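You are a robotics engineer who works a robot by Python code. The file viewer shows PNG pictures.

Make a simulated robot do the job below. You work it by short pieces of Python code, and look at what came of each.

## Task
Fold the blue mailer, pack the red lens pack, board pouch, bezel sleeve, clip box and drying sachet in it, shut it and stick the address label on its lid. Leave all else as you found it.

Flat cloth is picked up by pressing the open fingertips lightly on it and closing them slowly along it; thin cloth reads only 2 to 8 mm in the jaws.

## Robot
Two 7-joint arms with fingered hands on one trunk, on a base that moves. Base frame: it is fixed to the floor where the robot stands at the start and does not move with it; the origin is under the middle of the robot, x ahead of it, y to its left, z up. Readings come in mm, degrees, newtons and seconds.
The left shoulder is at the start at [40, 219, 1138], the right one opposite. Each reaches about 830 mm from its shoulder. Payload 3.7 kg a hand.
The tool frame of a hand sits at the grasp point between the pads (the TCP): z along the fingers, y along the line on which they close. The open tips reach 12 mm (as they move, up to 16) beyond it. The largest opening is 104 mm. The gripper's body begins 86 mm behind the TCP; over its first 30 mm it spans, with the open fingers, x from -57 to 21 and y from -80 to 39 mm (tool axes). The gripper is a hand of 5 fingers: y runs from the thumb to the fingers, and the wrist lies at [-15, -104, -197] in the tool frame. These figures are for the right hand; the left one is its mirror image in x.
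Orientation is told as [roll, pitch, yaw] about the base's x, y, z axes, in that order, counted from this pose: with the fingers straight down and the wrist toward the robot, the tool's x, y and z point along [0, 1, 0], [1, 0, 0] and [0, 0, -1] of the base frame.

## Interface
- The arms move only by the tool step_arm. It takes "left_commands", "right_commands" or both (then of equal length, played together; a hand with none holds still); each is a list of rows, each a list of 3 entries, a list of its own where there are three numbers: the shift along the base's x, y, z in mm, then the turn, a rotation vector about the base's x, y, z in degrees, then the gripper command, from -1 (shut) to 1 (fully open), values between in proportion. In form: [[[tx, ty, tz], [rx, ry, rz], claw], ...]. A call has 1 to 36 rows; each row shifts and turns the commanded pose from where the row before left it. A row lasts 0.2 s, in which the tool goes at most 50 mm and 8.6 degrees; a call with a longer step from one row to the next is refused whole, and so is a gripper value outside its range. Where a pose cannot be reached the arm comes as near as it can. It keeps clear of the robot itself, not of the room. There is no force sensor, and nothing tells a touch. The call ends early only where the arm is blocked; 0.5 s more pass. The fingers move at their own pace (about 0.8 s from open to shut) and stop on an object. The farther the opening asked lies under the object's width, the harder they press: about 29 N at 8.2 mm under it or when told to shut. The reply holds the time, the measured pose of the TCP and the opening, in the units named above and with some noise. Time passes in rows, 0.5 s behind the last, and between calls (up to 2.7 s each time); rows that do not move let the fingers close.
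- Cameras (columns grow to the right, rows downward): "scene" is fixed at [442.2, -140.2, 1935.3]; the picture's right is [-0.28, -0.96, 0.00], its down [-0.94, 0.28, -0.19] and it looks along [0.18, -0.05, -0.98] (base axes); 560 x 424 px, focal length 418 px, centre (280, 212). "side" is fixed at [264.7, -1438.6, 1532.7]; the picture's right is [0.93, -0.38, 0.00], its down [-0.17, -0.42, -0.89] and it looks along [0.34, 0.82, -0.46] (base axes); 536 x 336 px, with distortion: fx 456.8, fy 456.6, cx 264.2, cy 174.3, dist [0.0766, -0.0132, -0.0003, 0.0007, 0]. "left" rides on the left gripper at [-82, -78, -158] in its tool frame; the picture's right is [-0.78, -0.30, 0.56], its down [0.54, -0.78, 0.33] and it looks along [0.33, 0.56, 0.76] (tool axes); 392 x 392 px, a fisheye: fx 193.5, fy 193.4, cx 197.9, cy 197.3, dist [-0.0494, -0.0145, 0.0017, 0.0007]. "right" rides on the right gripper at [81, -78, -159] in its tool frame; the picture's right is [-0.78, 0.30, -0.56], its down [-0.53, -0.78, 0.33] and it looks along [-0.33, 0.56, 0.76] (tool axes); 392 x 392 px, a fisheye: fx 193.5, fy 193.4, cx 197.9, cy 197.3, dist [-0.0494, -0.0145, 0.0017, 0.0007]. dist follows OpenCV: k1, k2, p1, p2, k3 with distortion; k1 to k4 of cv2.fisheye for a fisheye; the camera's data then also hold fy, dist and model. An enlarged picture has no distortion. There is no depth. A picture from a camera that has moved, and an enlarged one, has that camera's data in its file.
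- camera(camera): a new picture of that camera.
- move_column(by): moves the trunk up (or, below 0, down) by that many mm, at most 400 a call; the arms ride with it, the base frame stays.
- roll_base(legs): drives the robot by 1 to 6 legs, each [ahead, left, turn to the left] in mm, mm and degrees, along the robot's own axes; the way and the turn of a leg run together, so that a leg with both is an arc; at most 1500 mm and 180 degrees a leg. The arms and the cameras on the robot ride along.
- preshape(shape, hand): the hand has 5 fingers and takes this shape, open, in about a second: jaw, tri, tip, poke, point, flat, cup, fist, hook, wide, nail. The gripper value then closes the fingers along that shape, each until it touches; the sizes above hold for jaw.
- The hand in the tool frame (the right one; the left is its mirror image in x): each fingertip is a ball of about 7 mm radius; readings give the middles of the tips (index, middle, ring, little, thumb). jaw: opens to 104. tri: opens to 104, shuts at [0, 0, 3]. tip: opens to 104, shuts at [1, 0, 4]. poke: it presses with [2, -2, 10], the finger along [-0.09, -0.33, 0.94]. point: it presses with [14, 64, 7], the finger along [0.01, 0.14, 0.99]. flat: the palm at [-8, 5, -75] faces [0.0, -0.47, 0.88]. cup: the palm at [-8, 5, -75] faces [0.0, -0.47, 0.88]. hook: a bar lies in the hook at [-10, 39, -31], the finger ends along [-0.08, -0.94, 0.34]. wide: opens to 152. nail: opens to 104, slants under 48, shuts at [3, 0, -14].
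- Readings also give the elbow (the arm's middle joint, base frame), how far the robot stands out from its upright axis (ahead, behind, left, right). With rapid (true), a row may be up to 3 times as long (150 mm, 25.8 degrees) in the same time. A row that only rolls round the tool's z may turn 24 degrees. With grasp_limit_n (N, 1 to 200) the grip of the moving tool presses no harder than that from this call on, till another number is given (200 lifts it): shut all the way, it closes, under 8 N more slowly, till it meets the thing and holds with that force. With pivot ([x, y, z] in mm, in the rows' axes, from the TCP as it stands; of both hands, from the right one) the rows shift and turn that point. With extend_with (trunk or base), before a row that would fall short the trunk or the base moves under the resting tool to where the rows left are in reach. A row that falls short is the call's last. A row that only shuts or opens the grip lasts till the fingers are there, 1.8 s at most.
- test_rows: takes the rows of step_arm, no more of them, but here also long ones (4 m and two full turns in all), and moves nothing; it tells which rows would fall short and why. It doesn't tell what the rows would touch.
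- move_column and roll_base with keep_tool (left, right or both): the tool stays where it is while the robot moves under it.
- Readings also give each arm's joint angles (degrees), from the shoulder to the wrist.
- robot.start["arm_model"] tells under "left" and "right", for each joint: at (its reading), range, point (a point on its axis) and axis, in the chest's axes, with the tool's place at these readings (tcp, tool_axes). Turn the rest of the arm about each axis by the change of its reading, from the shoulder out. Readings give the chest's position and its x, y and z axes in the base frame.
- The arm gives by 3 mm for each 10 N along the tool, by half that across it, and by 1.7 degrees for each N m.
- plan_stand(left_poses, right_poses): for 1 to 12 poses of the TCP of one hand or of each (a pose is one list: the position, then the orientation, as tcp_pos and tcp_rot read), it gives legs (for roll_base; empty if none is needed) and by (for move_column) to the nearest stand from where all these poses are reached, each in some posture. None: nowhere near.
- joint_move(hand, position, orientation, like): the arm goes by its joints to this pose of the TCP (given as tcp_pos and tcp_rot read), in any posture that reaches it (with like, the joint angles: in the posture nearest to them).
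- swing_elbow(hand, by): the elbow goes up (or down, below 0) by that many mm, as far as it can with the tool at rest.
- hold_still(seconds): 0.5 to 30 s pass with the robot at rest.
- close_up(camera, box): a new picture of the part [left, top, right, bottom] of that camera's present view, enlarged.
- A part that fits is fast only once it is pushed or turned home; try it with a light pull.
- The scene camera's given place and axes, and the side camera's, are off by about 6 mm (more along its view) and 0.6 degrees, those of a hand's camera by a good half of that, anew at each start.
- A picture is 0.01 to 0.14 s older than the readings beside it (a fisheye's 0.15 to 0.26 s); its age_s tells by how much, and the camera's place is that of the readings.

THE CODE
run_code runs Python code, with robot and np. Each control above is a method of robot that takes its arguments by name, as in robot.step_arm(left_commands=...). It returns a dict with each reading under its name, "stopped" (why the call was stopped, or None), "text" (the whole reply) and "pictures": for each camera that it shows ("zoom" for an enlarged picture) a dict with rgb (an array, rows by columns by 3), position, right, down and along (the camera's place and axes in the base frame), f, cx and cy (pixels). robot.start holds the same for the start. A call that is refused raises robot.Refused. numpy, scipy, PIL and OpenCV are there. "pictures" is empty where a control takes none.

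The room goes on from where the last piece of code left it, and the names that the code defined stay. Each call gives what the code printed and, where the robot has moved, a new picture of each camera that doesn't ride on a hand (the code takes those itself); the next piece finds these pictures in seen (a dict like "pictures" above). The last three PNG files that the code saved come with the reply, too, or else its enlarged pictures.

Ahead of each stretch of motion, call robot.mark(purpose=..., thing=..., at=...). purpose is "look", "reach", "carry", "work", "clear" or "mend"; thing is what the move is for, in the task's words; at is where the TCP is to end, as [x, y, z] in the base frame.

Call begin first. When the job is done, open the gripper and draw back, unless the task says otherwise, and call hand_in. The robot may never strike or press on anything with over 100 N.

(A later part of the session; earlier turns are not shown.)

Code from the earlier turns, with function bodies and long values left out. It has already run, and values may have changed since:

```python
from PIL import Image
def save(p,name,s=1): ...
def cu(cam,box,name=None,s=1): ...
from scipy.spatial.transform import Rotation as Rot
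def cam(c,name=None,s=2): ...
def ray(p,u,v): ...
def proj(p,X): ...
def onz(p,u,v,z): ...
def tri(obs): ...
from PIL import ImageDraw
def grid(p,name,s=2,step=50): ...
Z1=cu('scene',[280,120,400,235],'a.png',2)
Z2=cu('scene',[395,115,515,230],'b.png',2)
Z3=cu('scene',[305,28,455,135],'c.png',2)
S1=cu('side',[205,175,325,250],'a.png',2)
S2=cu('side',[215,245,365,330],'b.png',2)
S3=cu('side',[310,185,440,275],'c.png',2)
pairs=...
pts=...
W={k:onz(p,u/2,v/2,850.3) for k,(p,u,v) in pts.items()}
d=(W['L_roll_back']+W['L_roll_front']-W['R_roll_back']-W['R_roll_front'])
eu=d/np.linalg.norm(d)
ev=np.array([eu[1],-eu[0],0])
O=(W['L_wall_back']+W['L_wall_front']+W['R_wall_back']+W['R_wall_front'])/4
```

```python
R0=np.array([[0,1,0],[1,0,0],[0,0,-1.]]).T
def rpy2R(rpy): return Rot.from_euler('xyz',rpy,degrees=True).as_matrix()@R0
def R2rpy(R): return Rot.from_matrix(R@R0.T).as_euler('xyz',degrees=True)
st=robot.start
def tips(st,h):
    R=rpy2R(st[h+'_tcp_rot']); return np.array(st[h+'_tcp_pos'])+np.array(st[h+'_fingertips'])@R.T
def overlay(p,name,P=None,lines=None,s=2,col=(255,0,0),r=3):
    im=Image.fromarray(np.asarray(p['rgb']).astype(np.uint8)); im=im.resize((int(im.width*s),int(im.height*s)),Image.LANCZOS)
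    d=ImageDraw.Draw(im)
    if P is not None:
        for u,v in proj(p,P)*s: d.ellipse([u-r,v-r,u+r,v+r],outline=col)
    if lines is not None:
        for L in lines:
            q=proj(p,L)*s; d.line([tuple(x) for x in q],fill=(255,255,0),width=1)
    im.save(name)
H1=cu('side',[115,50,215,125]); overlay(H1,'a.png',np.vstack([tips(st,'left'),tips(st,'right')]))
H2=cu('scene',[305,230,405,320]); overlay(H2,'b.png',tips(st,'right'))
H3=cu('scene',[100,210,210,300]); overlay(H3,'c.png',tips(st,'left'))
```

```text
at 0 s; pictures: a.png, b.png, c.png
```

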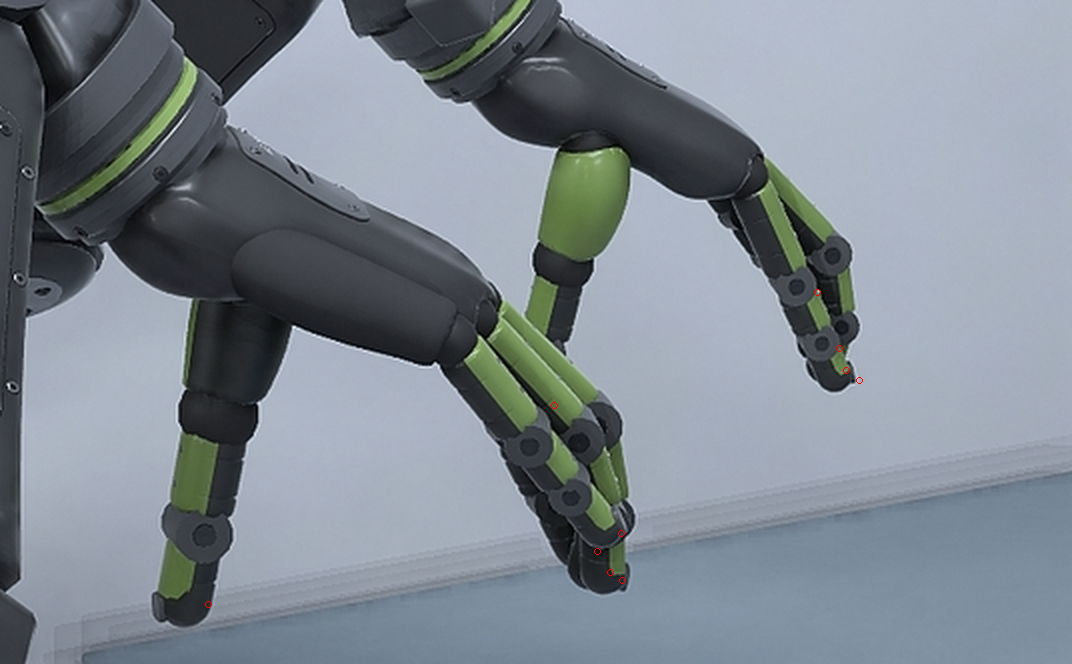

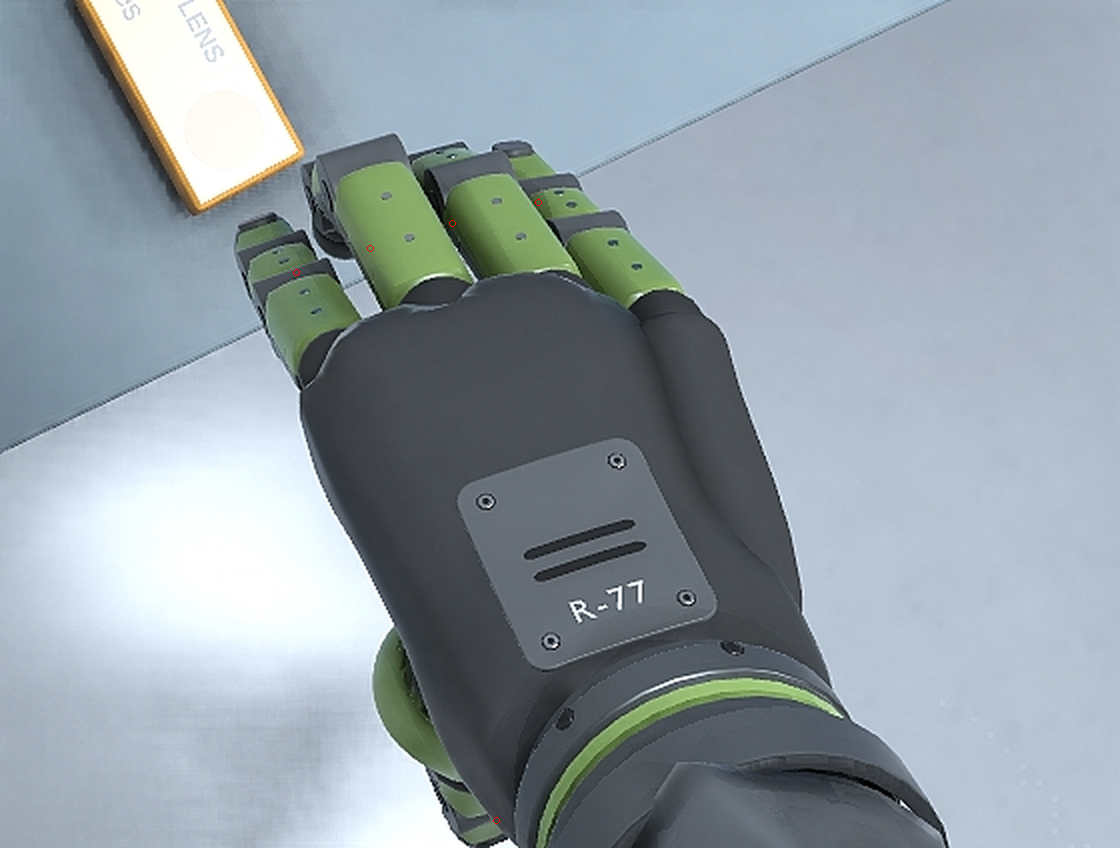

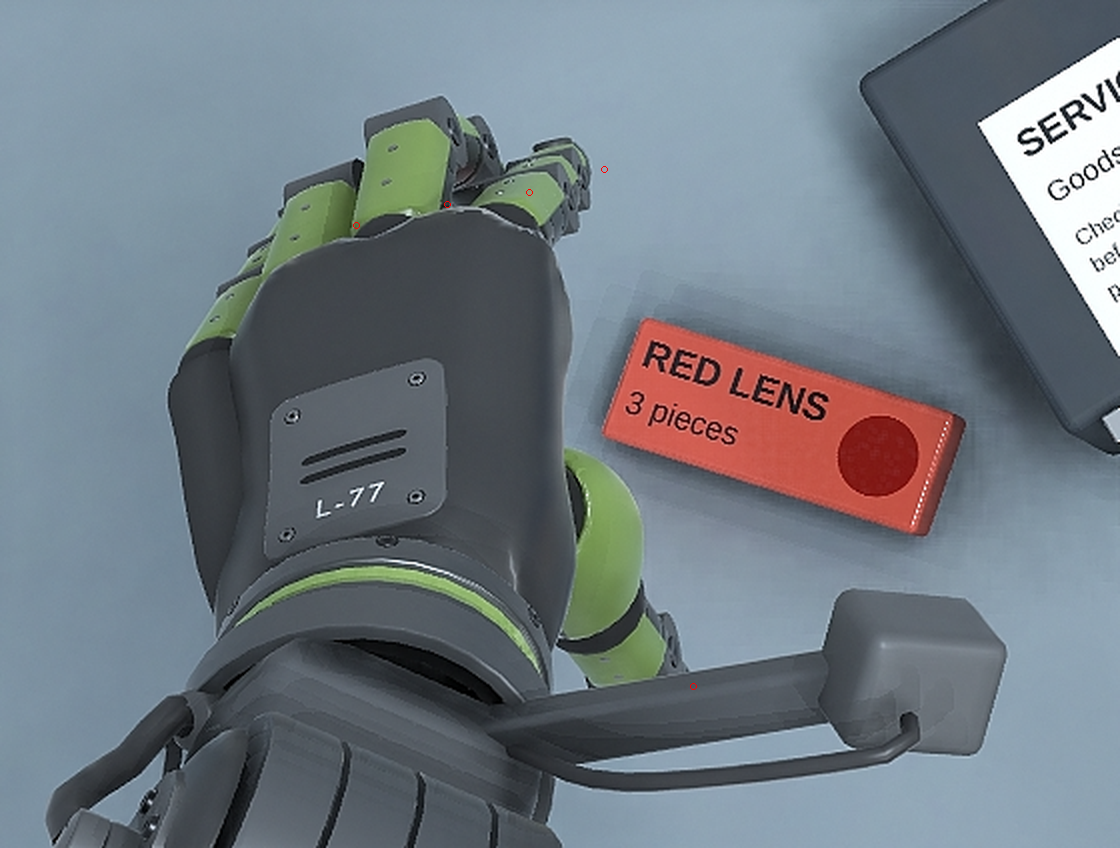

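```python
RA=cu('right',[50,85,185,205],'a.png',2.5)
RB=cu('right',[140,100,275,290],'b.png',2.5)
LA=cu('left',[220,85,385,260],'c.png',2.5)
print(RA['rgb'].shape,RB['rgb'].shape,LA['rgb'].shape,{k:v for k,v in RA.items() if k!='rgb'})
```

```text
(392, 392, 3) (392, 392, 3) (392, 392, 3) {'position': array([ 343.4, -171.6, 1276.6]), 'right': array([ 0.3, -0.8,  0.6]), 'down': array([-0.8, -0.5, -0.3]), 'along': array([ 0.6, -0.3, -0.8]), 'f': 313.7, 'cx': 412.8, 'cy': 344.4, 'age_s': 0.223}
at 0 s; pictures: a.png, b.png, c.png
```

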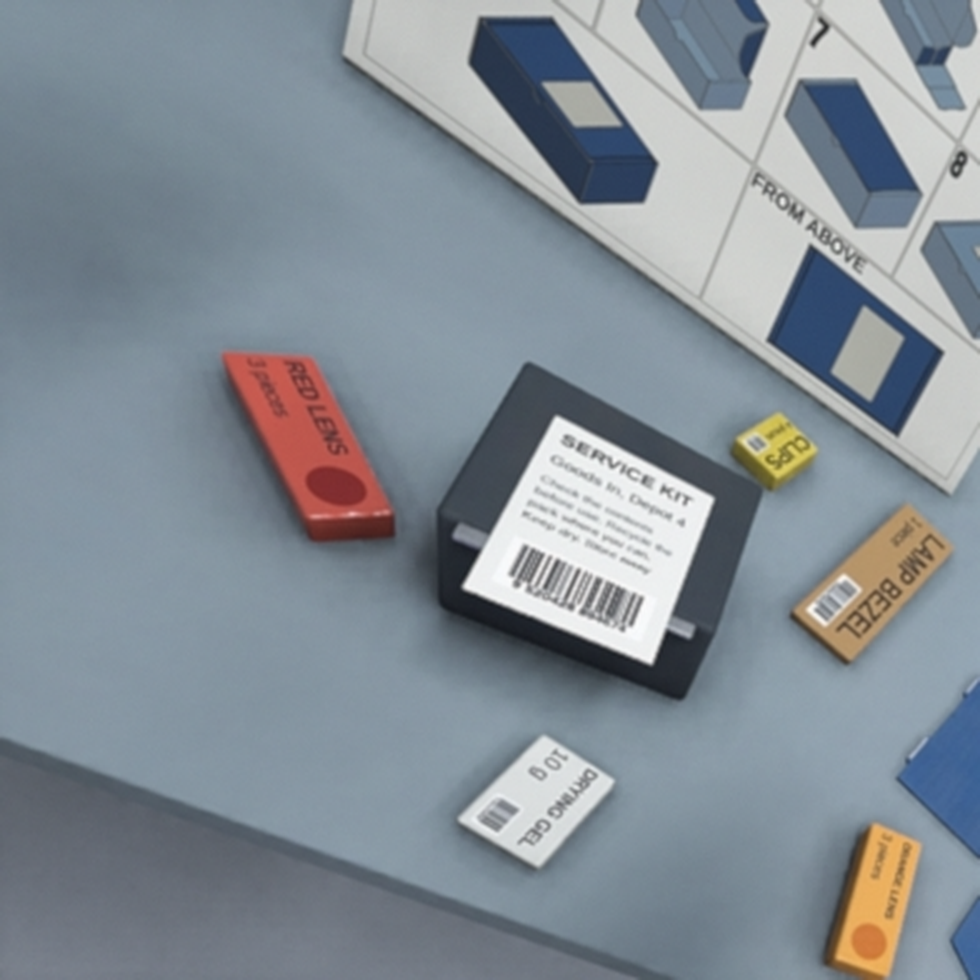

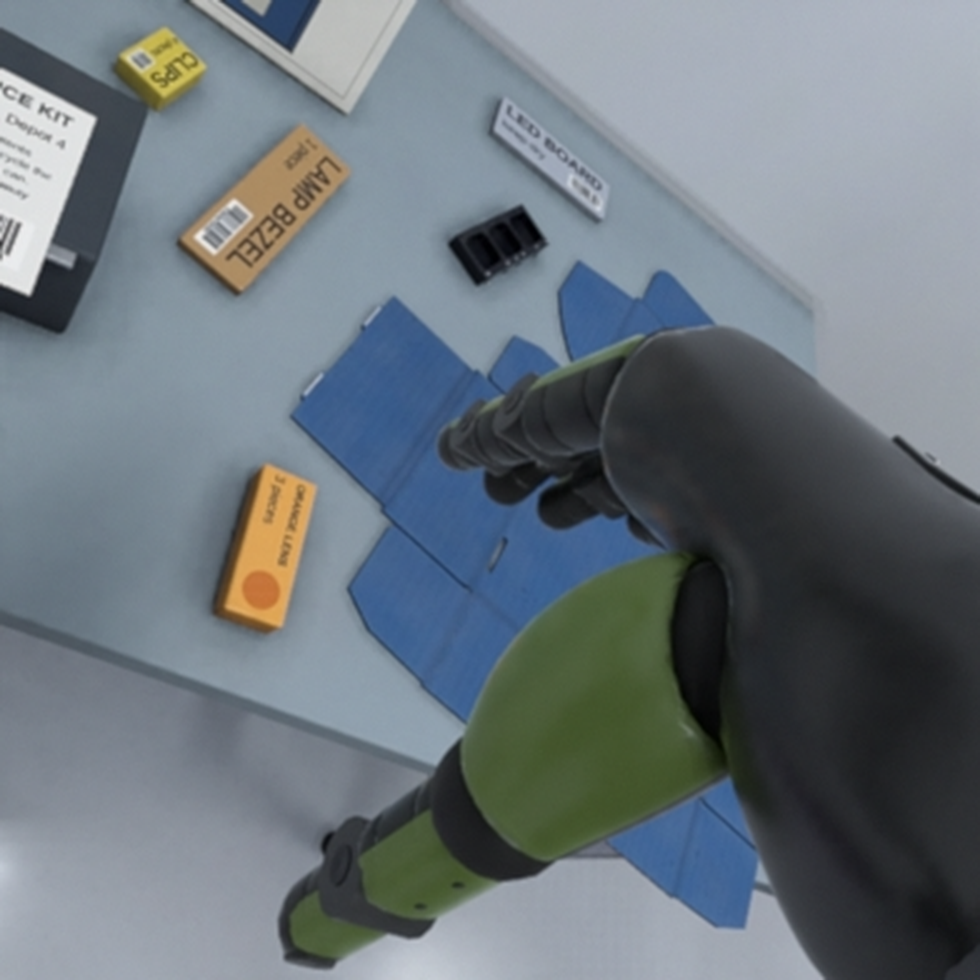

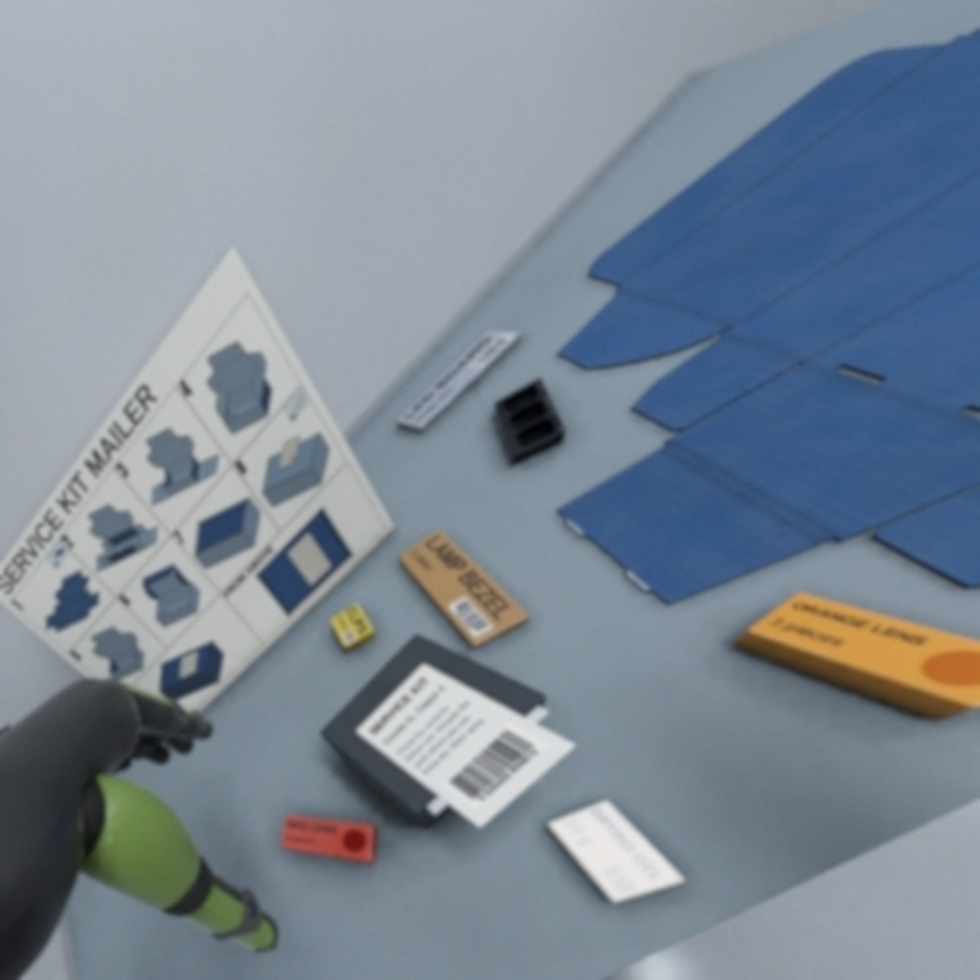

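```python
Z4=cu('scene',[155,190,285,290],'a.png',2)
Z5=cu('scene',[195,125,295,200],'b.png',2)
Z6=cu('scene',[235,40,350,128],'c.png',2)
```

```text
at 0 s; pictures: a.png, b.png, c.png
```

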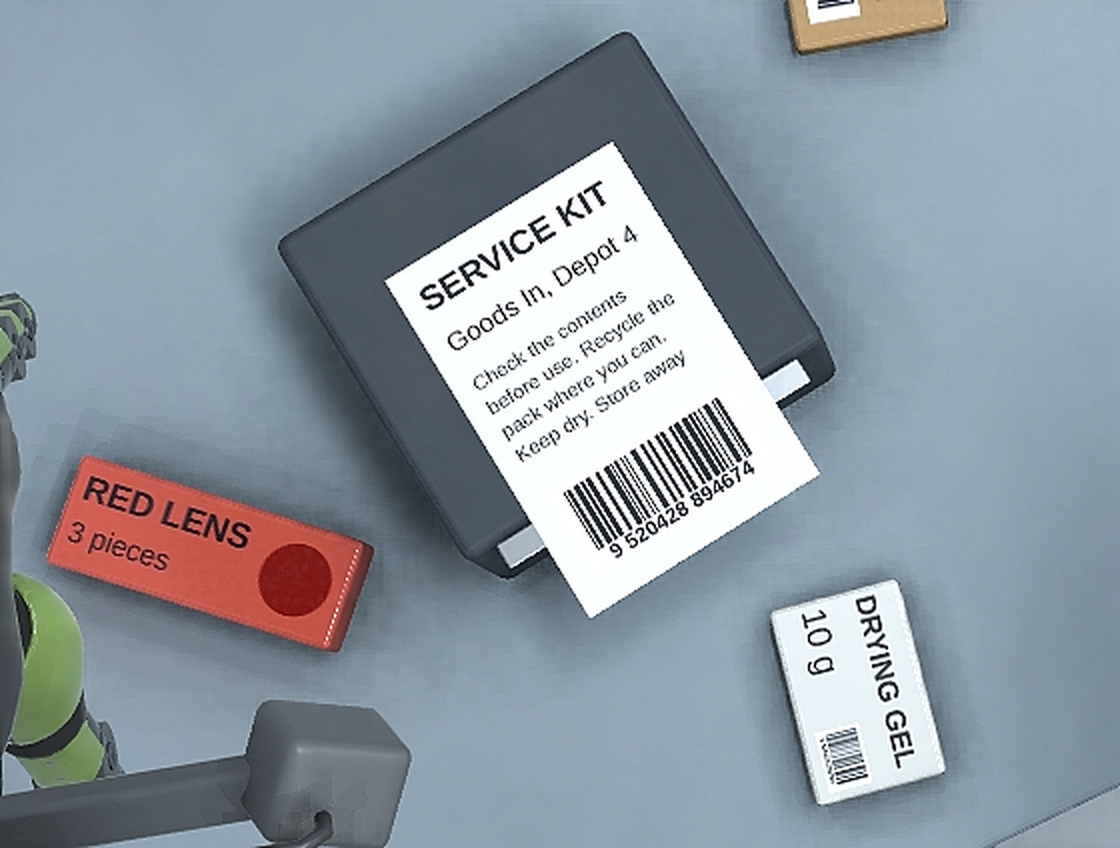

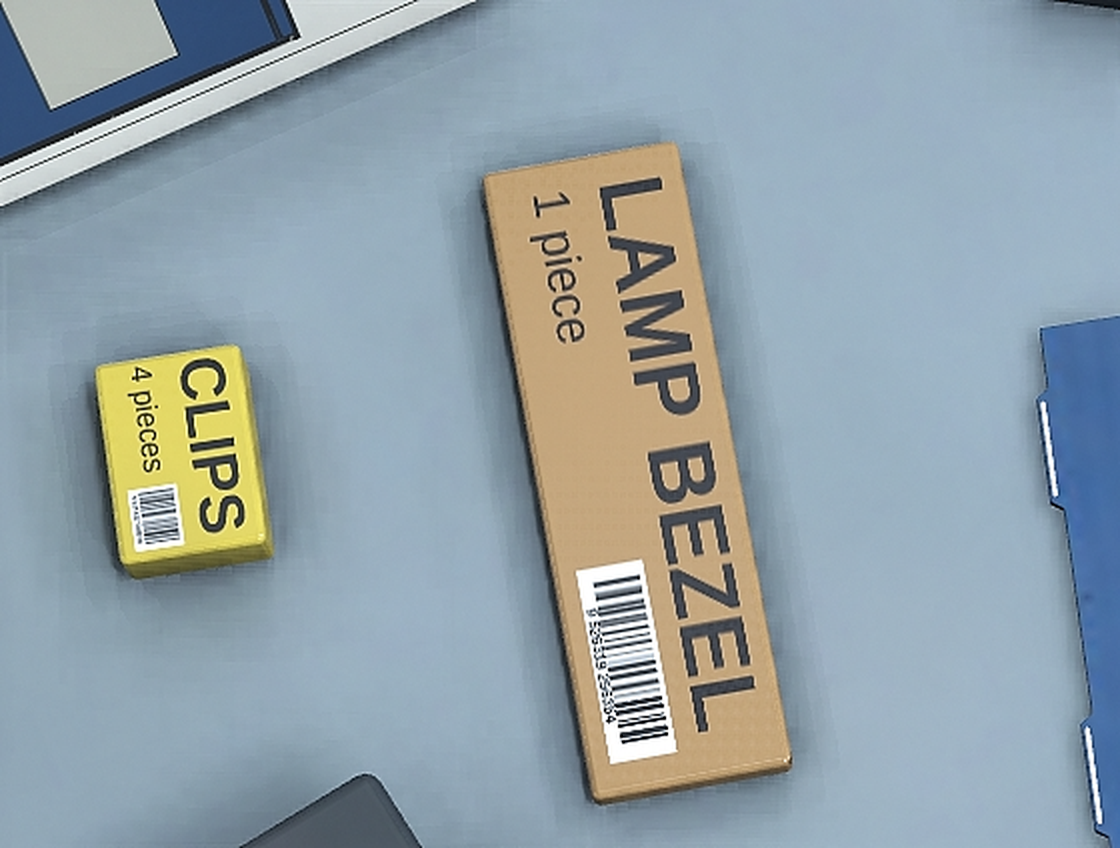

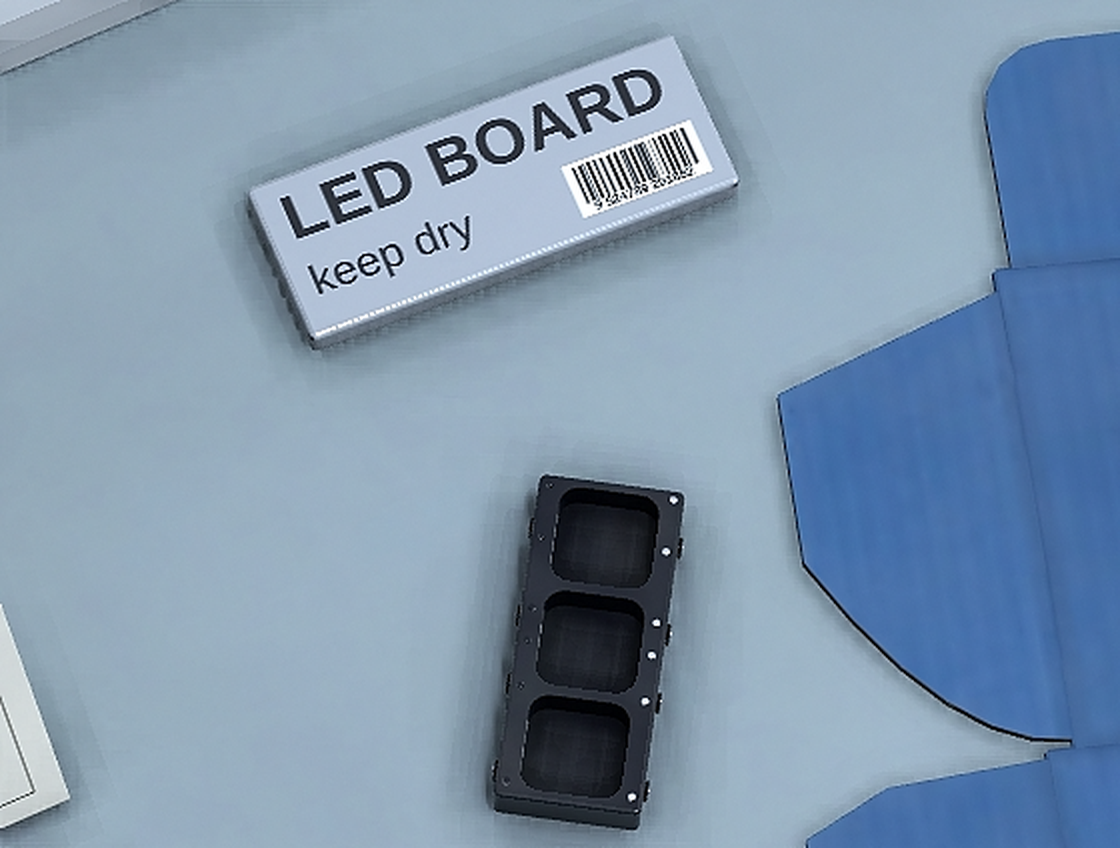

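```python
S4=cu('side',[160,125,255,205],'a.png',2)
S5=cu('side',[228,135,318,191],'b.png',2)
S6=cu('side',[295,150,395,212],'c.png',2)
print(S4['rgb'].shape,S5['rgb'].shape,S6['rgb'].shape)
```

```text
(332, 536, 3) (332, 536, 3) (332, 536, 3)
at 0 s; pictures: a.png, b.png, c.png
```

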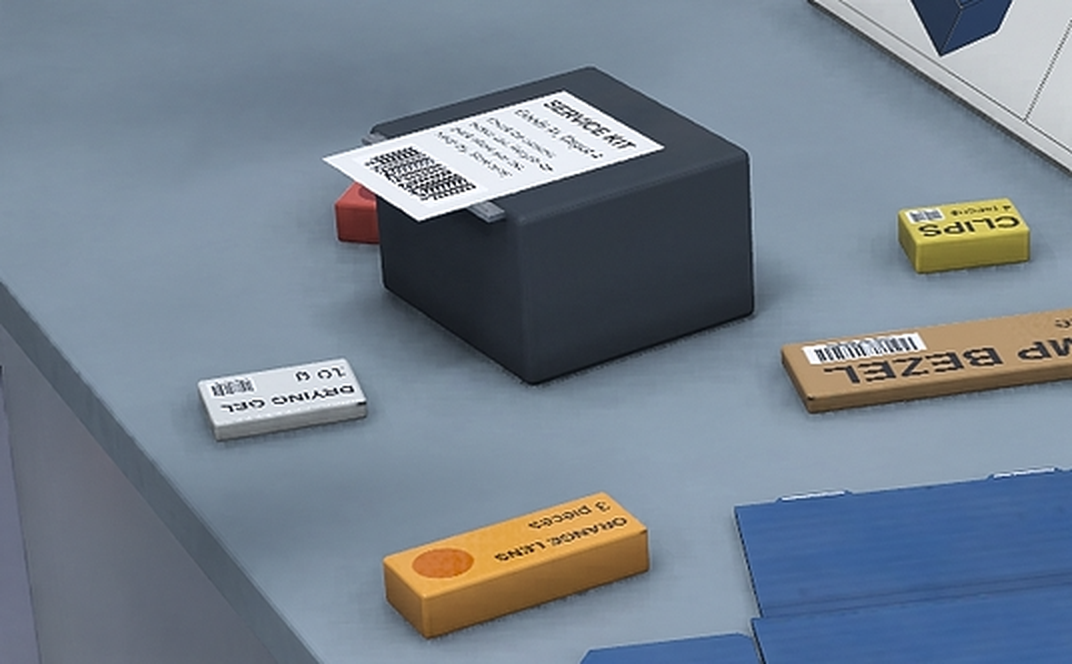

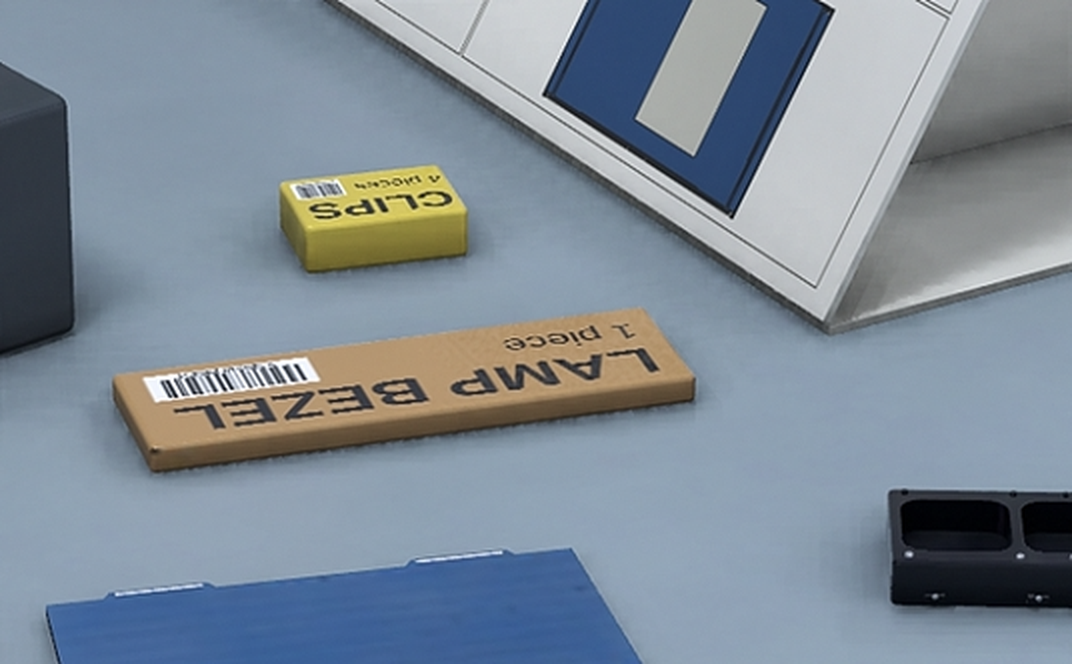

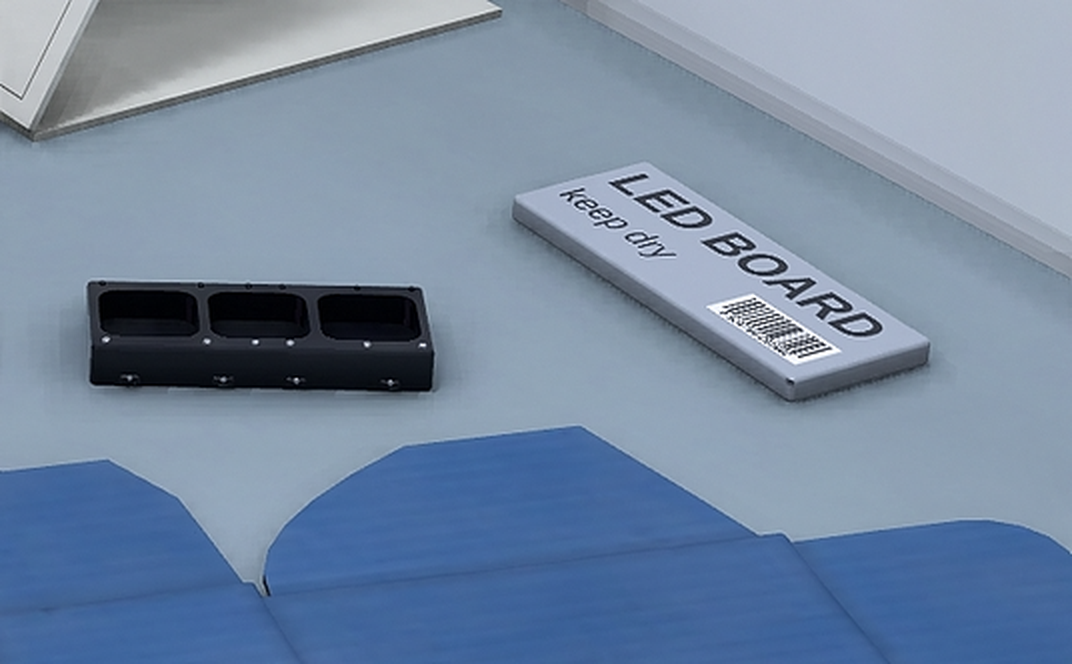

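```python
from scipy.optimize import least_squares
# observations: name -> list of (cam, picture, u, v, sigma px)
OBS={}
def ob(name,camn,p,u,v,s,sig=1.0): OBS.setdefault(name,[]).append((camn,p,u/s,v/s,sig))
for k,(a,b) in pairs.items():
    if k=='tablecorner': continue
    ob(k,'scene',a[0],a[1],a[2],2); ob(k,'side',b[0],b[1],b[2],2)
for k,a,b,c,d in [('lab_TL',(385,281),(565,91),(556,415),(357,731)),('lab_TR',(613,141),(664,148),(715,495),(423,663)),('lab_BL',(591,618),(322,159),(462,589),(481,827)),('lab_BR',(820,472),(417,221),(653,665),(577,744))]:
    ob(k,'scene',Z4,*a,2); ob(k,'side',S4,*b,2); ob(k,'right',RA,*c,2.5); ob(k,'left',LA,*d,2.5)
ob('L_roll_back','right',RB,394,296,2.5); ob('L_roll_front','right',RB,292,414,2.5); ob('FL_ear_out','right',RB,348,589,2.5); ob('wingL_1','right',RB,581,260,2.5)
ob('R_roll_front','right',RB,744,927,2.5,3) if False else None
ob('FR_ear_out','right',RB,745,927,2.5); ob('FR_ear_out2','right',RB,716,926,2.5)
ob('L_roll_back','left',LA,559,513,2.5,1.5); ob('L_roll_front','left',LA,669,603,2.5,1.5); ob('wingL_1','left',LA,558,353,2.5,1.5)
ob('reddot','scene',Z4,295,580,2); ob('reddot','right',RA,337,485,2.5); ob('reddot','left',LA,355,839,2.5)
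ob('ordot','scene',H2,222,128,2,2); ob('ordot','side',S4,443,563,2); ob('ordot','right',RB,261,590,2.5)
ob('cardBR','scene',Z6,70,797,2); ob('cardBR','side',S5,822,322,2,2); ob('cardBR','right',RB,346,110,2.5); ob('cardBR','left',LA,393,525,2.5)
tr=tips(st,'right'); tl=tips(st,'left')
KNOWN=[('side',H1,186/2,603/2,tr[4],1.5),('side',H1,602/2,571/2,tr[0]*0.3+tr[1]*0.7,4),('side',H1,835/2,370/2,tl[0],2.5),('side',H1,603/2,526/2,tr[3],2.5)]
blank_names=[k for k in pairs if k!='tablecorner']
CAMS=['scene','side','left','right']
def corr(p,camn,c):
    q=dict(p); A=np.array([p['right'],p['down'],p['along']]).T
    A2=A@Rot.from_rotvec(np.radians(c[3:])).as_matrix()
    q['position']=np.array(p['position'])+A@c[:3]; q['right'],q['down'],q['along']=A2.T
    return q
def solveBA(verbose=True):
    names=list(OBS)
    X0=np.array([tri([(o[1],o[2],o[3]) for o in OBS[n]])[0] for n in names])
    def res(x):
        C=x[:24].reshape(4,6); zb=x[24]; X=x[25:].reshape(-1,3); r=[]
        for i,n in enumerate(names):
            for camn,p,u,v,sig in OBS[n]:
                r+=list((proj(corr(p,camn,C[CAMS.index(camn)]),X[i])[0]-[u,v])/sig)
            if n in blank_names: r.append((X[i][2]-zb)/0.4)
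        for camn,p,u,v,Xk,sig in KNOWN:
            r+=list((proj(corr(p,camn,C[CAMS.index(camn)]),Xk)[0]-[u,v])/sig)
        for j in range(4):
            k=1 if j<2 else 0.55
            r+=list(C[j,:3]/(np.array([4,4,7])*k))+list(C[j,3:]/(0.4*k))
        return np.array(r)
    s=least_squares(res,np.r_[np.zeros(24),850,X0.ravel()],loss='soft_l1')
    C=s.x[:24].reshape(4,6)
    cov=np.linalg.inv(s.jac.T@s.jac)
    if verbose: print(np.round(C,2).tolist(),'zb',s.x[24],np.sqrt(cov[24,24]),'rms',np.sqrt(np.mean(s.fun**2)))
    return dict(zip(CAMS,C)),dict(zip(names,s.x[25:].reshape(-1,3))),s,cov
CC,PT,sol,cov=solveBA()
for k,v in PT.items(): print(k,v)
print(np.sqrt(np.diag(cov))[25:31])
print(np.round(sol.fun[-32:],1))
```

```text
[[2.71, 1.73, 0.9, -0.12, 0.17, 0.63], [0.47, 1.22, 1.04, -0.03, 0.23, 0.25], [0.34, 4.85, 1.28, -0.3, 0.0, 0.07], [0.27, 0.45, -1.2, -0.22, 0.21, -0.07]] zb 850.8671091624241 1.7753923548659662 rms 0.44074168763118166
L_roll_back [ 786.4 -271.8  850.9]
L_roll_front [ 646.6 -247.4  850.9]
L_wall_back [ 779.6 -354.1  850.8]
L_wall_front [ 625.6 -326.9  850.8]
FL_ear_out [ 565.5 -326.9  850.9]
FL_ear_out2 [ 549.1 -349.1  850.9]
F_topL [ 536.  -395.5  850.8]
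R_roll_back [ 689.9 -828.4  850.9]
R_roll_front [ 550.6 -804.   850.8]
R_wall_back [ 711.1 -748.5  850.7]
R_wall_front [ 557.1 -721.9  850.8]
FR_ear_out [ 500.9 -702.1  850.9]
FR_ear_out2 [ 492.6 -675.   851. ]
F_topR [ 495.6 -628.4  850.9]
wingL_1 [ 968.8 -408.1  850.9]
wingL_2 [ 917.3 -398.7  850.9]
wingR_1 [ 908.  -760.9  850.9]
wingR_2 [ 856.5 -751.8  850.9]
lid_L [ 988.8 -481.3  850.9]
lid_R [ 950.8 -698.5  850.9]
lab_TL [657.1  -3.  924.7]
lab_TR [677.5 -76.9 925.1]
lab_BL [546.4 -33.9 924.4]
lab_BR [ 567.1 -107.7  924.4]
reddot [589.1  53.8 868.8]
ordot [ 528.1 -275.2  867.4]
cardBR [ 908.5 -175.8  854.3]
[1.8 2.4 1.8 1.3 2.2 1.8]
[-0.  -0.2 -2.1 -1.   0.6  1.3 -0.6  0.8  0.7  0.4  0.1 -0.3  0.4  1.6  0.1  0.3  0.1 -0.1  0.6  0.6  0.2  2.2  0.3 -1.4  0.   0.3  0.1  0.2 -0.3 -1.   1.
 -0.3]
at 0 s; pictures: none, as the robot has not moved
```

```python
def fx(p,camn): return corr(p,camn,CC[camn])
def T2(a,b,s=2):
    return tri([(fx(a[0],'scene'),a[1]/s,a[2]/s),(fx(b[0],'side'),b[1]/s,b[2]/s)])
def sz(p,u,v,z,s=2,camn='scene'): return onz(fx(p,camn),u/s,v/s,z)
ZT=848.0
print('gel',T2((Z4,897,579),(S4,367,400)),T2((Z4,820,805),(S4,197,381)),T2((Z4,771,612),(S4,346,358)))
print('clips',T2((Z5,97,365),(S5,437,166)),T2((Z5,240,345),(S5,467,207)),T2((Z5,121,562),(S5,279,182)))
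print('bezel',T2((Z5,484,176),(S5,643,308)),T2((Z5,677,142),(S5,696,376)),T2((Z5,593,797),(S5,112,376)))
print('board',T2((Z6,249,190),(S6,643,162)),T2((Z6,672,35),(S6,930,341)),T2((Z6,313,338),(S6,513,197)))
print('tray',T2((Z6,673,499),(S6,423,345)),T2((Z6,632,797),(S6,106,340)))
def rect(p,c,z):
    P=np.array([sz(p,u,v,z) for u,v in c]); ctr=P.mean(0)
    a=(P[1]-P[0]+P[2]-P[3])/2; b=(P[3]-P[0]+P[2]-P[1])/2
    if np.linalg.norm(a)<np.linalg.norm(b): a,b=b,a
    return ctr,np.linalg.norm(a),np.linalg.norm(b),(np.degrees(np.arctan2(a[1],a[0]))+90)%180-90
ITEMS={'gel':rect(Z4,[(771,612),(897,579),(946,771),(820,805)],857),
'red':rect(Z4,[(85,455),(364,543),(328,650),(47,560)],868.5),
'clips':rect(Z5,[(97,365),(240,345),(267,543),(121,562)],865),
'bezel':rect(Z5,[(484,176),(677,142),(792,762),(593,797)],858),
'board':rect(Z6,[(249,190),(672,35),(738,180),(313,338)],858),
'tray':rect(Z6,[(542,474),(686,492),(640,814),(494,795)],866)}
for k,v in ITEMS.items(): print(k,v)
print('disp',[sz(Z4,u,v,923) for u,v in [(278,243),(628,30),(822,333),(465,555)]])
print('orange',sz(Z1,345,707,868),sz(Z1,265,750,868),sz(H2,303,152,868),sz(H2,198,212,868))
for nm,(p,u,v) in {'corner':(Z2,974,443),'frontedge':(Z2,130,848),'frontedge2':(Z1,900,848),'fe3':(Z4,990,848),'fe4':(H2,0,452),'right':(Z2,715,0),'right2':(Z3,877,0),'back':(Z6,0,75),'back2':(Z6,180,0)}.items():
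    print(nm,sz(p,u,v,ZT))
B1=cu('scene',[190,300,390,424],'a.png',2)
B2=cu('side',[0,170,300,336],'b.png',2)
B3=cu('side',[250,200,536,336],'c.png',2)
```

```text
gel (array([ 538.1, -118.7,  857. ]), [0.3687556852058029, 0.3687556852058992]) (array([479.9, -77.5, 857.5]), [0.25233730085635603, 0.25233730085622375]) (array([539.5, -79.3, 857.1]), [0.18852341560691802, 0.18852341560689698])
clips (array([839.1, -51.4, 864.1]), [0.48972055846528534, 0.4897205584654304]) (array([834. , -85.6, 865.4]), [0.0632077160101701, 0.06320771601010125]) (array([790.4, -44.3, 864.2]), [0.34191398411808044, 0.3419139841181463])
bezel (array([ 861.2, -153. ,  856.8]), [0.08193550845321747, 0.08193550845307039]) (array([ 855.9, -200.3,  857.2]), [0.10486389847448105, 0.1048638984743864]) (array([ 704.8, -135.3,  856.6]), [0.32902456556480625, 0.3290245655649871])
board (array([1072.8, -277.9,  857.6]), [0.6960859402395541, 0.6960859402395941]) (array([1085.2, -411.8,  857.2]), [0.3374766056398629, 0.3374766056398607]) (array([1022.8, -282.5,  856.9]), [0.48990121431969097, 0.4899012143195493])
tray (array([ 941.4, -366.2,  863. ]), [0.3222264016519956, 0.3222264016520928]) (array([ 858.4, -327.8,  862.7]), [0.2572722907482445, 0.2572722907479712])
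gel (array([508.8, -97.9, 857. ]), np.float64(59.55333235823699), np.float64(39.17142304838553), np.float64(-1.9571768892850514))
red (array([605.1,  77.5, 868.5]), np.float64(89.41382390339055), np.float64(33.23236711570824), np.float64(55.66643871565054))
clips (array([812.2, -65.1, 865. ]), np.float64(49.50159673459043), np.float64(34.562997957500045), np.float64(-8.139139495785798))
bezel (array([ 780.1, -167.9,  858. ]), np.float64(157.17921353639034), np.float64(47.580148792725126), np.float64(-6.410285454773543))
board (array([1054. , -347.1,  858. ]), np.float64(134.1570092090247), np.float64(50.69709695593007), np.float64(-84.93933240334998))
tray (array([ 905.3, -330. ,  866. ]), np.float64(98.80483925103422), np.float64(41.54115416457823), np.float64(-25.13748140856225))
disp [array([677.2,  24.1, 923. ]), array([708.8, -90. , 923. ]), array([ 605.9, -119.4,  923. ]), array([574.2,  -4.2, 923. ])]
orange [ 603.3 -276.7  868. ] [ 596.9 -245.2  868. ] [ 515.7 -294.1  868. ] [ 508.5 -261.8  868. ]
corner [ 555.4 -829.9  848. ]
frontedge [ 504.7 -483.5  848. ]
frontedge2 [ 500.3 -452.5  848. ]
fe3 [ 452.8 -122.3  848. ]
fe4 [ 463.3 -192.2  848. ]
right [ 743.7 -804.4  848. ]
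right2 [1048.9 -760.9  848. ]
back [1136.7 -219.1  848. ]
back2 [1144.8 -277.2  848. ]
at 0 s; pictures: a.png, b.png, c.png
```

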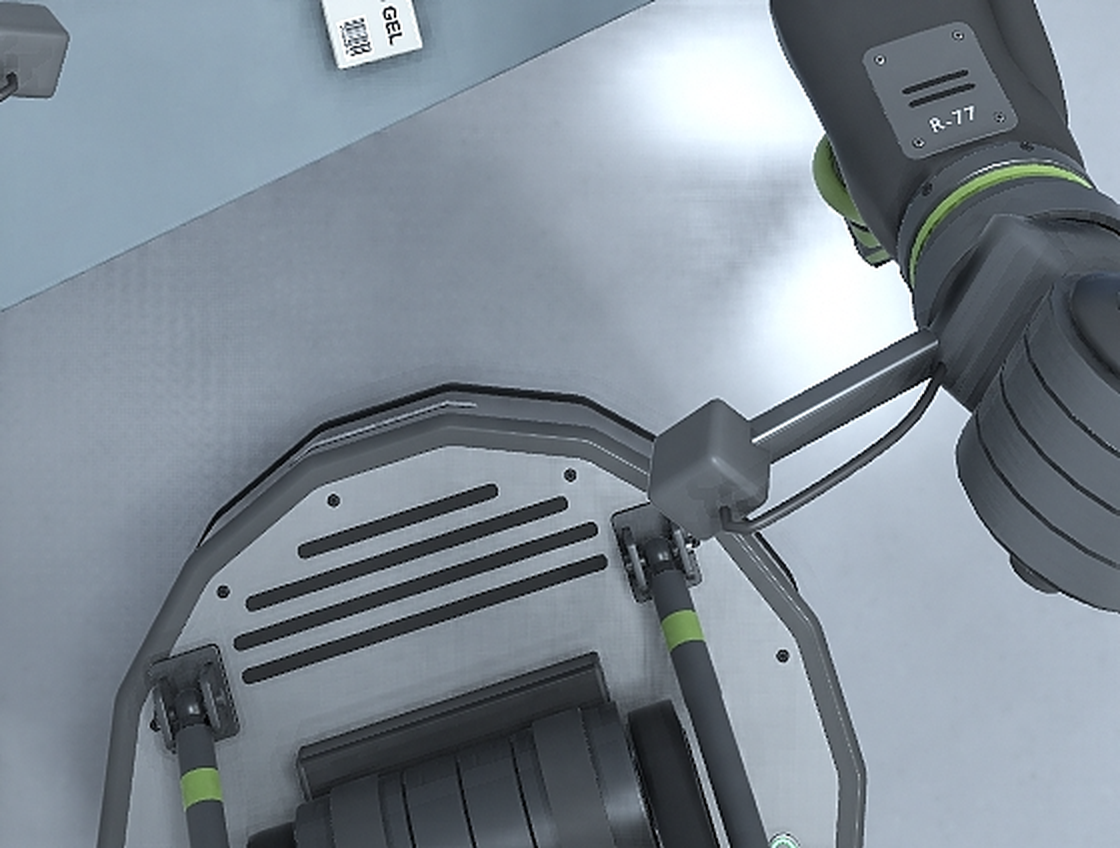

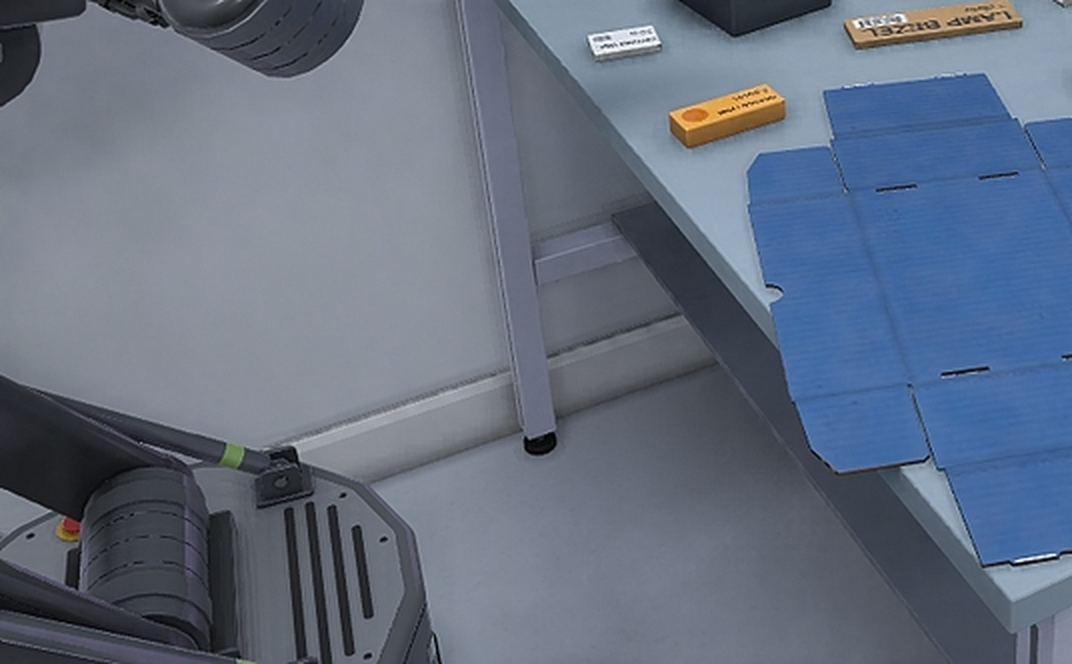

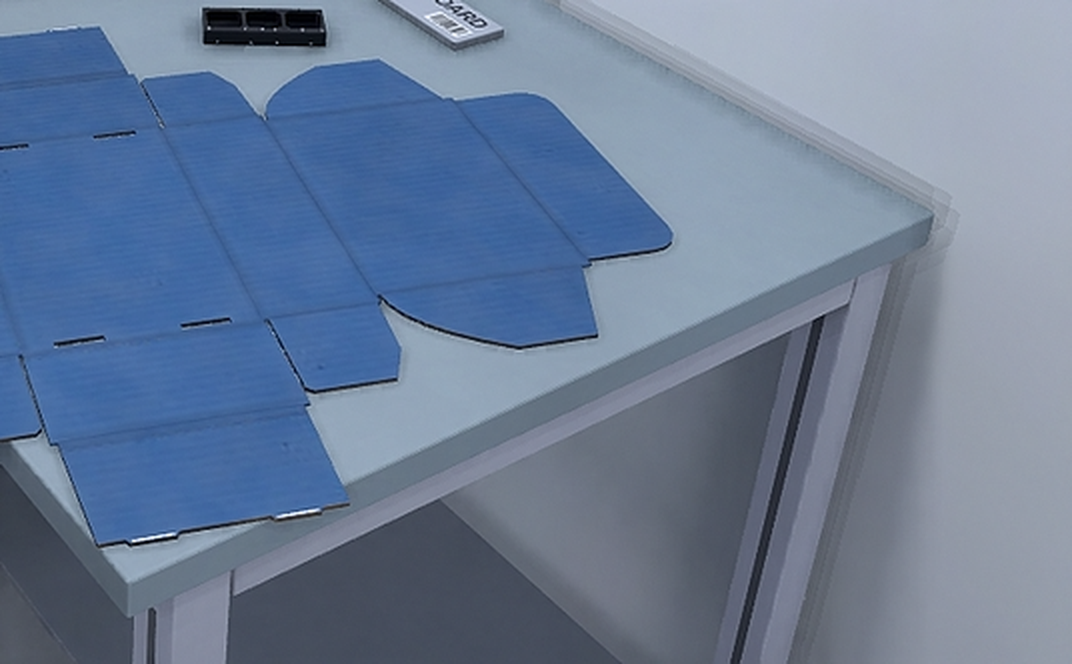

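```python
AM=robot.start['arm_model']
def _rot(a,t):
    x,y,z=a; c=np.cos(t); s=np.sin(t); C=1-c
    return np.array([[c+x*x*C,x*y*C-z*s,x*z*C+y*s],[y*x*C+z*s,c+y*y*C,y*z*C-x*s],[z*x*C-y*s,z*y*C+x*s,c+z*z*C]])
ARM={h:dict(at=np.array(AM[h]['at']),rng=np.array(AM[h]['range']),pt=np.array(AM[h]['point']),ax=np.array([np.array(a)/np.linalg.norm(a) for a in AM[h]['axis']]),tcp=np.array(AM[h]['tcp']),R=Rot.from_matrix(np.array(AM[h]['tool_axes']).T).as_matrix()) for h in ('left','right')}
def fk(h,q,full=False):
    A=ARM[h]; R=np.eye(3); t=np.zeros(3); P=[];AX=[]
    for i in range(7):
        p=R@A['pt'][i]+t; a=R@A['ax'][i]; P.append(p); AX.append(a)
        Ri=_rot(a,np.radians(q[i]-A['at'][i])); R=Ri@R; t=Ri@(t-p)+p
    pos=R@A['tcp']+t; RR=R@A['R']
    return (pos,RR,np.array(P),np.array(AX)) if full else (pos,RR)
def Rz(d): return _rot((0,0,1),np.radians(d))
def Ry(d): return _rot((0,1,0),np.radians(d))
def Rx(d): return _rot((1,0,0),np.radians(d))
def chest(x,y,hd,dz=0): return (np.array([x,y,1136.7+dz])+Rz(hd)@np.array([3.9,-2.2,0]),Rz(hd))
def chest_now(): return (np.array(st['chest position']),np.array(st['chest axes']).T)
def ik(h,ch,pos,R,q0,it=60,null=0.05):
    c,C=ch; p=C.T@(pos-c); Rt=C.T@R; q=np.array(q0,float); rng=ARM[h]['rng']; mid=rng.mean(1); half=(rng[:,1]-rng[:,0])/2
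    for k in range(it):
        pp,RR,P,AX=fk(h,q,True)
        e=np.r_[p-pp,200*Rot.from_matrix(Rt@RR.T).as_rotvec()]
        if np.linalg.norm(e)<0.3 and k>3: break
        J=np.vstack([np.cross(AX,pp-P).T,200*AX.T])
        Ji=J.T@np.linalg.inv(J@J.T+60*np.eye(6))
        g=-((q-mid)/half)**5*null
        dq=Ji@e+(np.eye(7)-Ji@J)@g*(k<it-10)
        n=np.abs(dq).max()
        if n>0.3: dq*=0.3/n
        q=np.clip(q+np.degrees(dq),rng[:,0]+2,rng[:,1]-2)
    pp,RR,P,AX=fk(h,q,True)
    return q,np.linalg.norm(p-pp),np.degrees(np.linalg.norm(Rot.from_matrix(Rt@RR.T).as_rotvec())),P@C.T+c
for h in ('left','right'):
    p,R=fk(h,st[h+'_joint angles']); c,C=chest_now(); print(h,C@p+c,st[h+'_tcp_pos'],R2rpy(C@R))
    p,R,P,AX=fk(h,np.array([0,0,0,0,0,0,0.]),True); print(p,P,sep='\n')
# blank frame refit
Wc={k:sz(p,u,v,850.9) for k,(p,u,v) in pts.items()}
d=(Wc['L_roll_back']+Wc['L_roll_front']-Wc['R_roll_back']-Wc['R_roll_front']); yaw0=np.degrees(np.arctan2(-d[0],d[1]))
O0=(Wc['L_wall_back']+Wc['L_wall_front']+Wc['R_wall_back']+Wc['R_wall_front'])/4
print(O0,yaw0)
for k in ['L_roll_back','L_wall_back','L_strip_back','L_tab1a','F_topL','FL_root','BL_root','slotL1a','slotL1b','slotR1a','slotR1b','lid_L','tuckTop','B_topL','wingL_1']: print(k,Rz(-yaw0)@(Wc[k]-O0))
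```

```text
left [ 583.3   73.8 1064.8] [586.1, 72.9, 1063.3] [-0.  -0.1  0. ]
[   4.2  204.5 -830.1]
[[  37.3  151.8    0.5]
 [  37.4  220.3    0.4]
 [  37.6  220.2  -94.8]
 [  58.1  220.  -316.8]
 [  38.4  219.8 -410.5]
 [  38.9  219.7 -609.6]
 [  39.1  219.7 -664.6]]
right [ 420.4 -252.4 1118.9] [421.8, -252.9, 1117.2] [-0.  -0.1  0. ]
[   3.9 -203.8 -829.7]
[[  37.3 -149.4    0.8]
 [  37.3 -218.     0.9]
 [  37.5 -218.   -94.2]
 [  58.  -218.3 -316.2]
 [  38.2 -218.4 -410. ]
 [  38.7 -218.7 -609.1]
 [  38.9 -218.7 -664.2]]
[ 668.3 -537.6  850.9] -9.816241461608191
L_roll_back [ 71.2 282.    0. ]
L_wall_back [ 78. 200.   0.]
L_strip_back [ 74.1 205.8   0. ]
L_tab1a [ 53.7 285.    0. ]
F_topL [-154.6  117.5    0. ]
FL_root [-80.  118.5   0. ]
BL_root [ 78.  118.6   0. ]
slotL1a [ 56.6 116.3   0. ]
slotL1b [ 56.5 112.2   0. ]
slotR1a [  56.8 -113.1    0. ]
slotR1b [  56.7 -117.2    0. ]
lid_L [306.1 110.1   0. ]
tuckTop [378.5  -0.4   0. ]
B_topL [155.4 118.1   0. ]
wingL_1 [273.8 179.    0. ]
at 0 s; pictures: none, as the robot has not moved
```

```python
def intool(h,p,camn,u,v,xt,s=2,stt=None):
    stt=stt or st
    R=rpy2R(stt[h+'_tcp_rot']); t=np.array(stt[h+'_tcp_pos'])
    o,d=ray(fx(p,camn),u/s,v/s); o=R.T@(o-t); d=R.T@d
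    return o+d*(xt-o[0])/d[0]
for nm,u,v,x in [('th tip',186,603,0),('th nail',158,620,0),('th IP',197,535,-3),('th MCP',218,415,0),('th base',240,310,0),('li MCP',455,345,-45),('li PIP',530,445,-52),('li DIP',570,497,-52),('li tip',603,526,-43),('ring PIP',582,438,-37),('mid PIP',600,412,-18),('palm heel',190,297,-40),('ring top',205,75,-15),('ring bot',50,225,-15),('back',400,220,-15),('knuck',490,285,-15)]:
    print('R',nm,intool('right',H1,'side',u,v,x))
for nm,u,v,x in [('ix MCP',745,180,-12),('ix PIP',795,287,-17),('ix DIP',820,345,-15),('ix tip',835,370,-7),('mid PIP',833,255,2),('mid DIP',845,326,2),('th base',595,150,-5),('th MCP',562,265,-3),('palm',690,197,-15),('heel',540,143,-10)]:
    print('L',nm,intool('left',H1,'side',u,v,x))
p=cu('side',[0,0,220,140],'a.png',2)
p=cu('side',[0,140,160,336],'b.png',2)
```

```text
R th tip [  0.  -58.7   1.8]
R th nail [  0.  -67.3   5.9]
R th IP [ -3.  -53.  -19.5]
R th MCP [  0.  -42.1 -53.6]
R th base [  0.  -31.9 -83.6]
R li MCP [-45.   20.8 -79.6]
R li PIP [-52.   37.7 -50.1]
R li DIP [-52.   47.6 -33.3]
R li tip [-43.   58.  -20.2]
R ring PIP [-37.   55.5 -45.5]
R mid PIP [-18.   65.1 -46.6]
R palm heel [-40.  -49.  -99.9]
R ring top [ -15.   -34.3 -154.4]
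R ring bot [ -15.   -81.1 -117.2]
R back [ -15.    14.  -108.8]
R knuck [-15.   37.4 -87.2]
L ix MCP [-12.   26.3 -78.8]
L ix PIP [-17.   41.4 -37.4]
L ix DIP [-15.   50.2 -13.2]
L ix tip [-7.  57.4 -0.2]
L mid PIP [  2.   61.9 -42.9]
L mid DIP [  2.   64.8 -14.5]
L th base [ -5.  -27.7 -93.6]
L th MCP [ -3.  -43.6 -51.3]
L palm [-15.    4.3 -75.2]
L heel [-10.  -48.7 -99.3]
at 0 s; pictures: a.png, b.png
```

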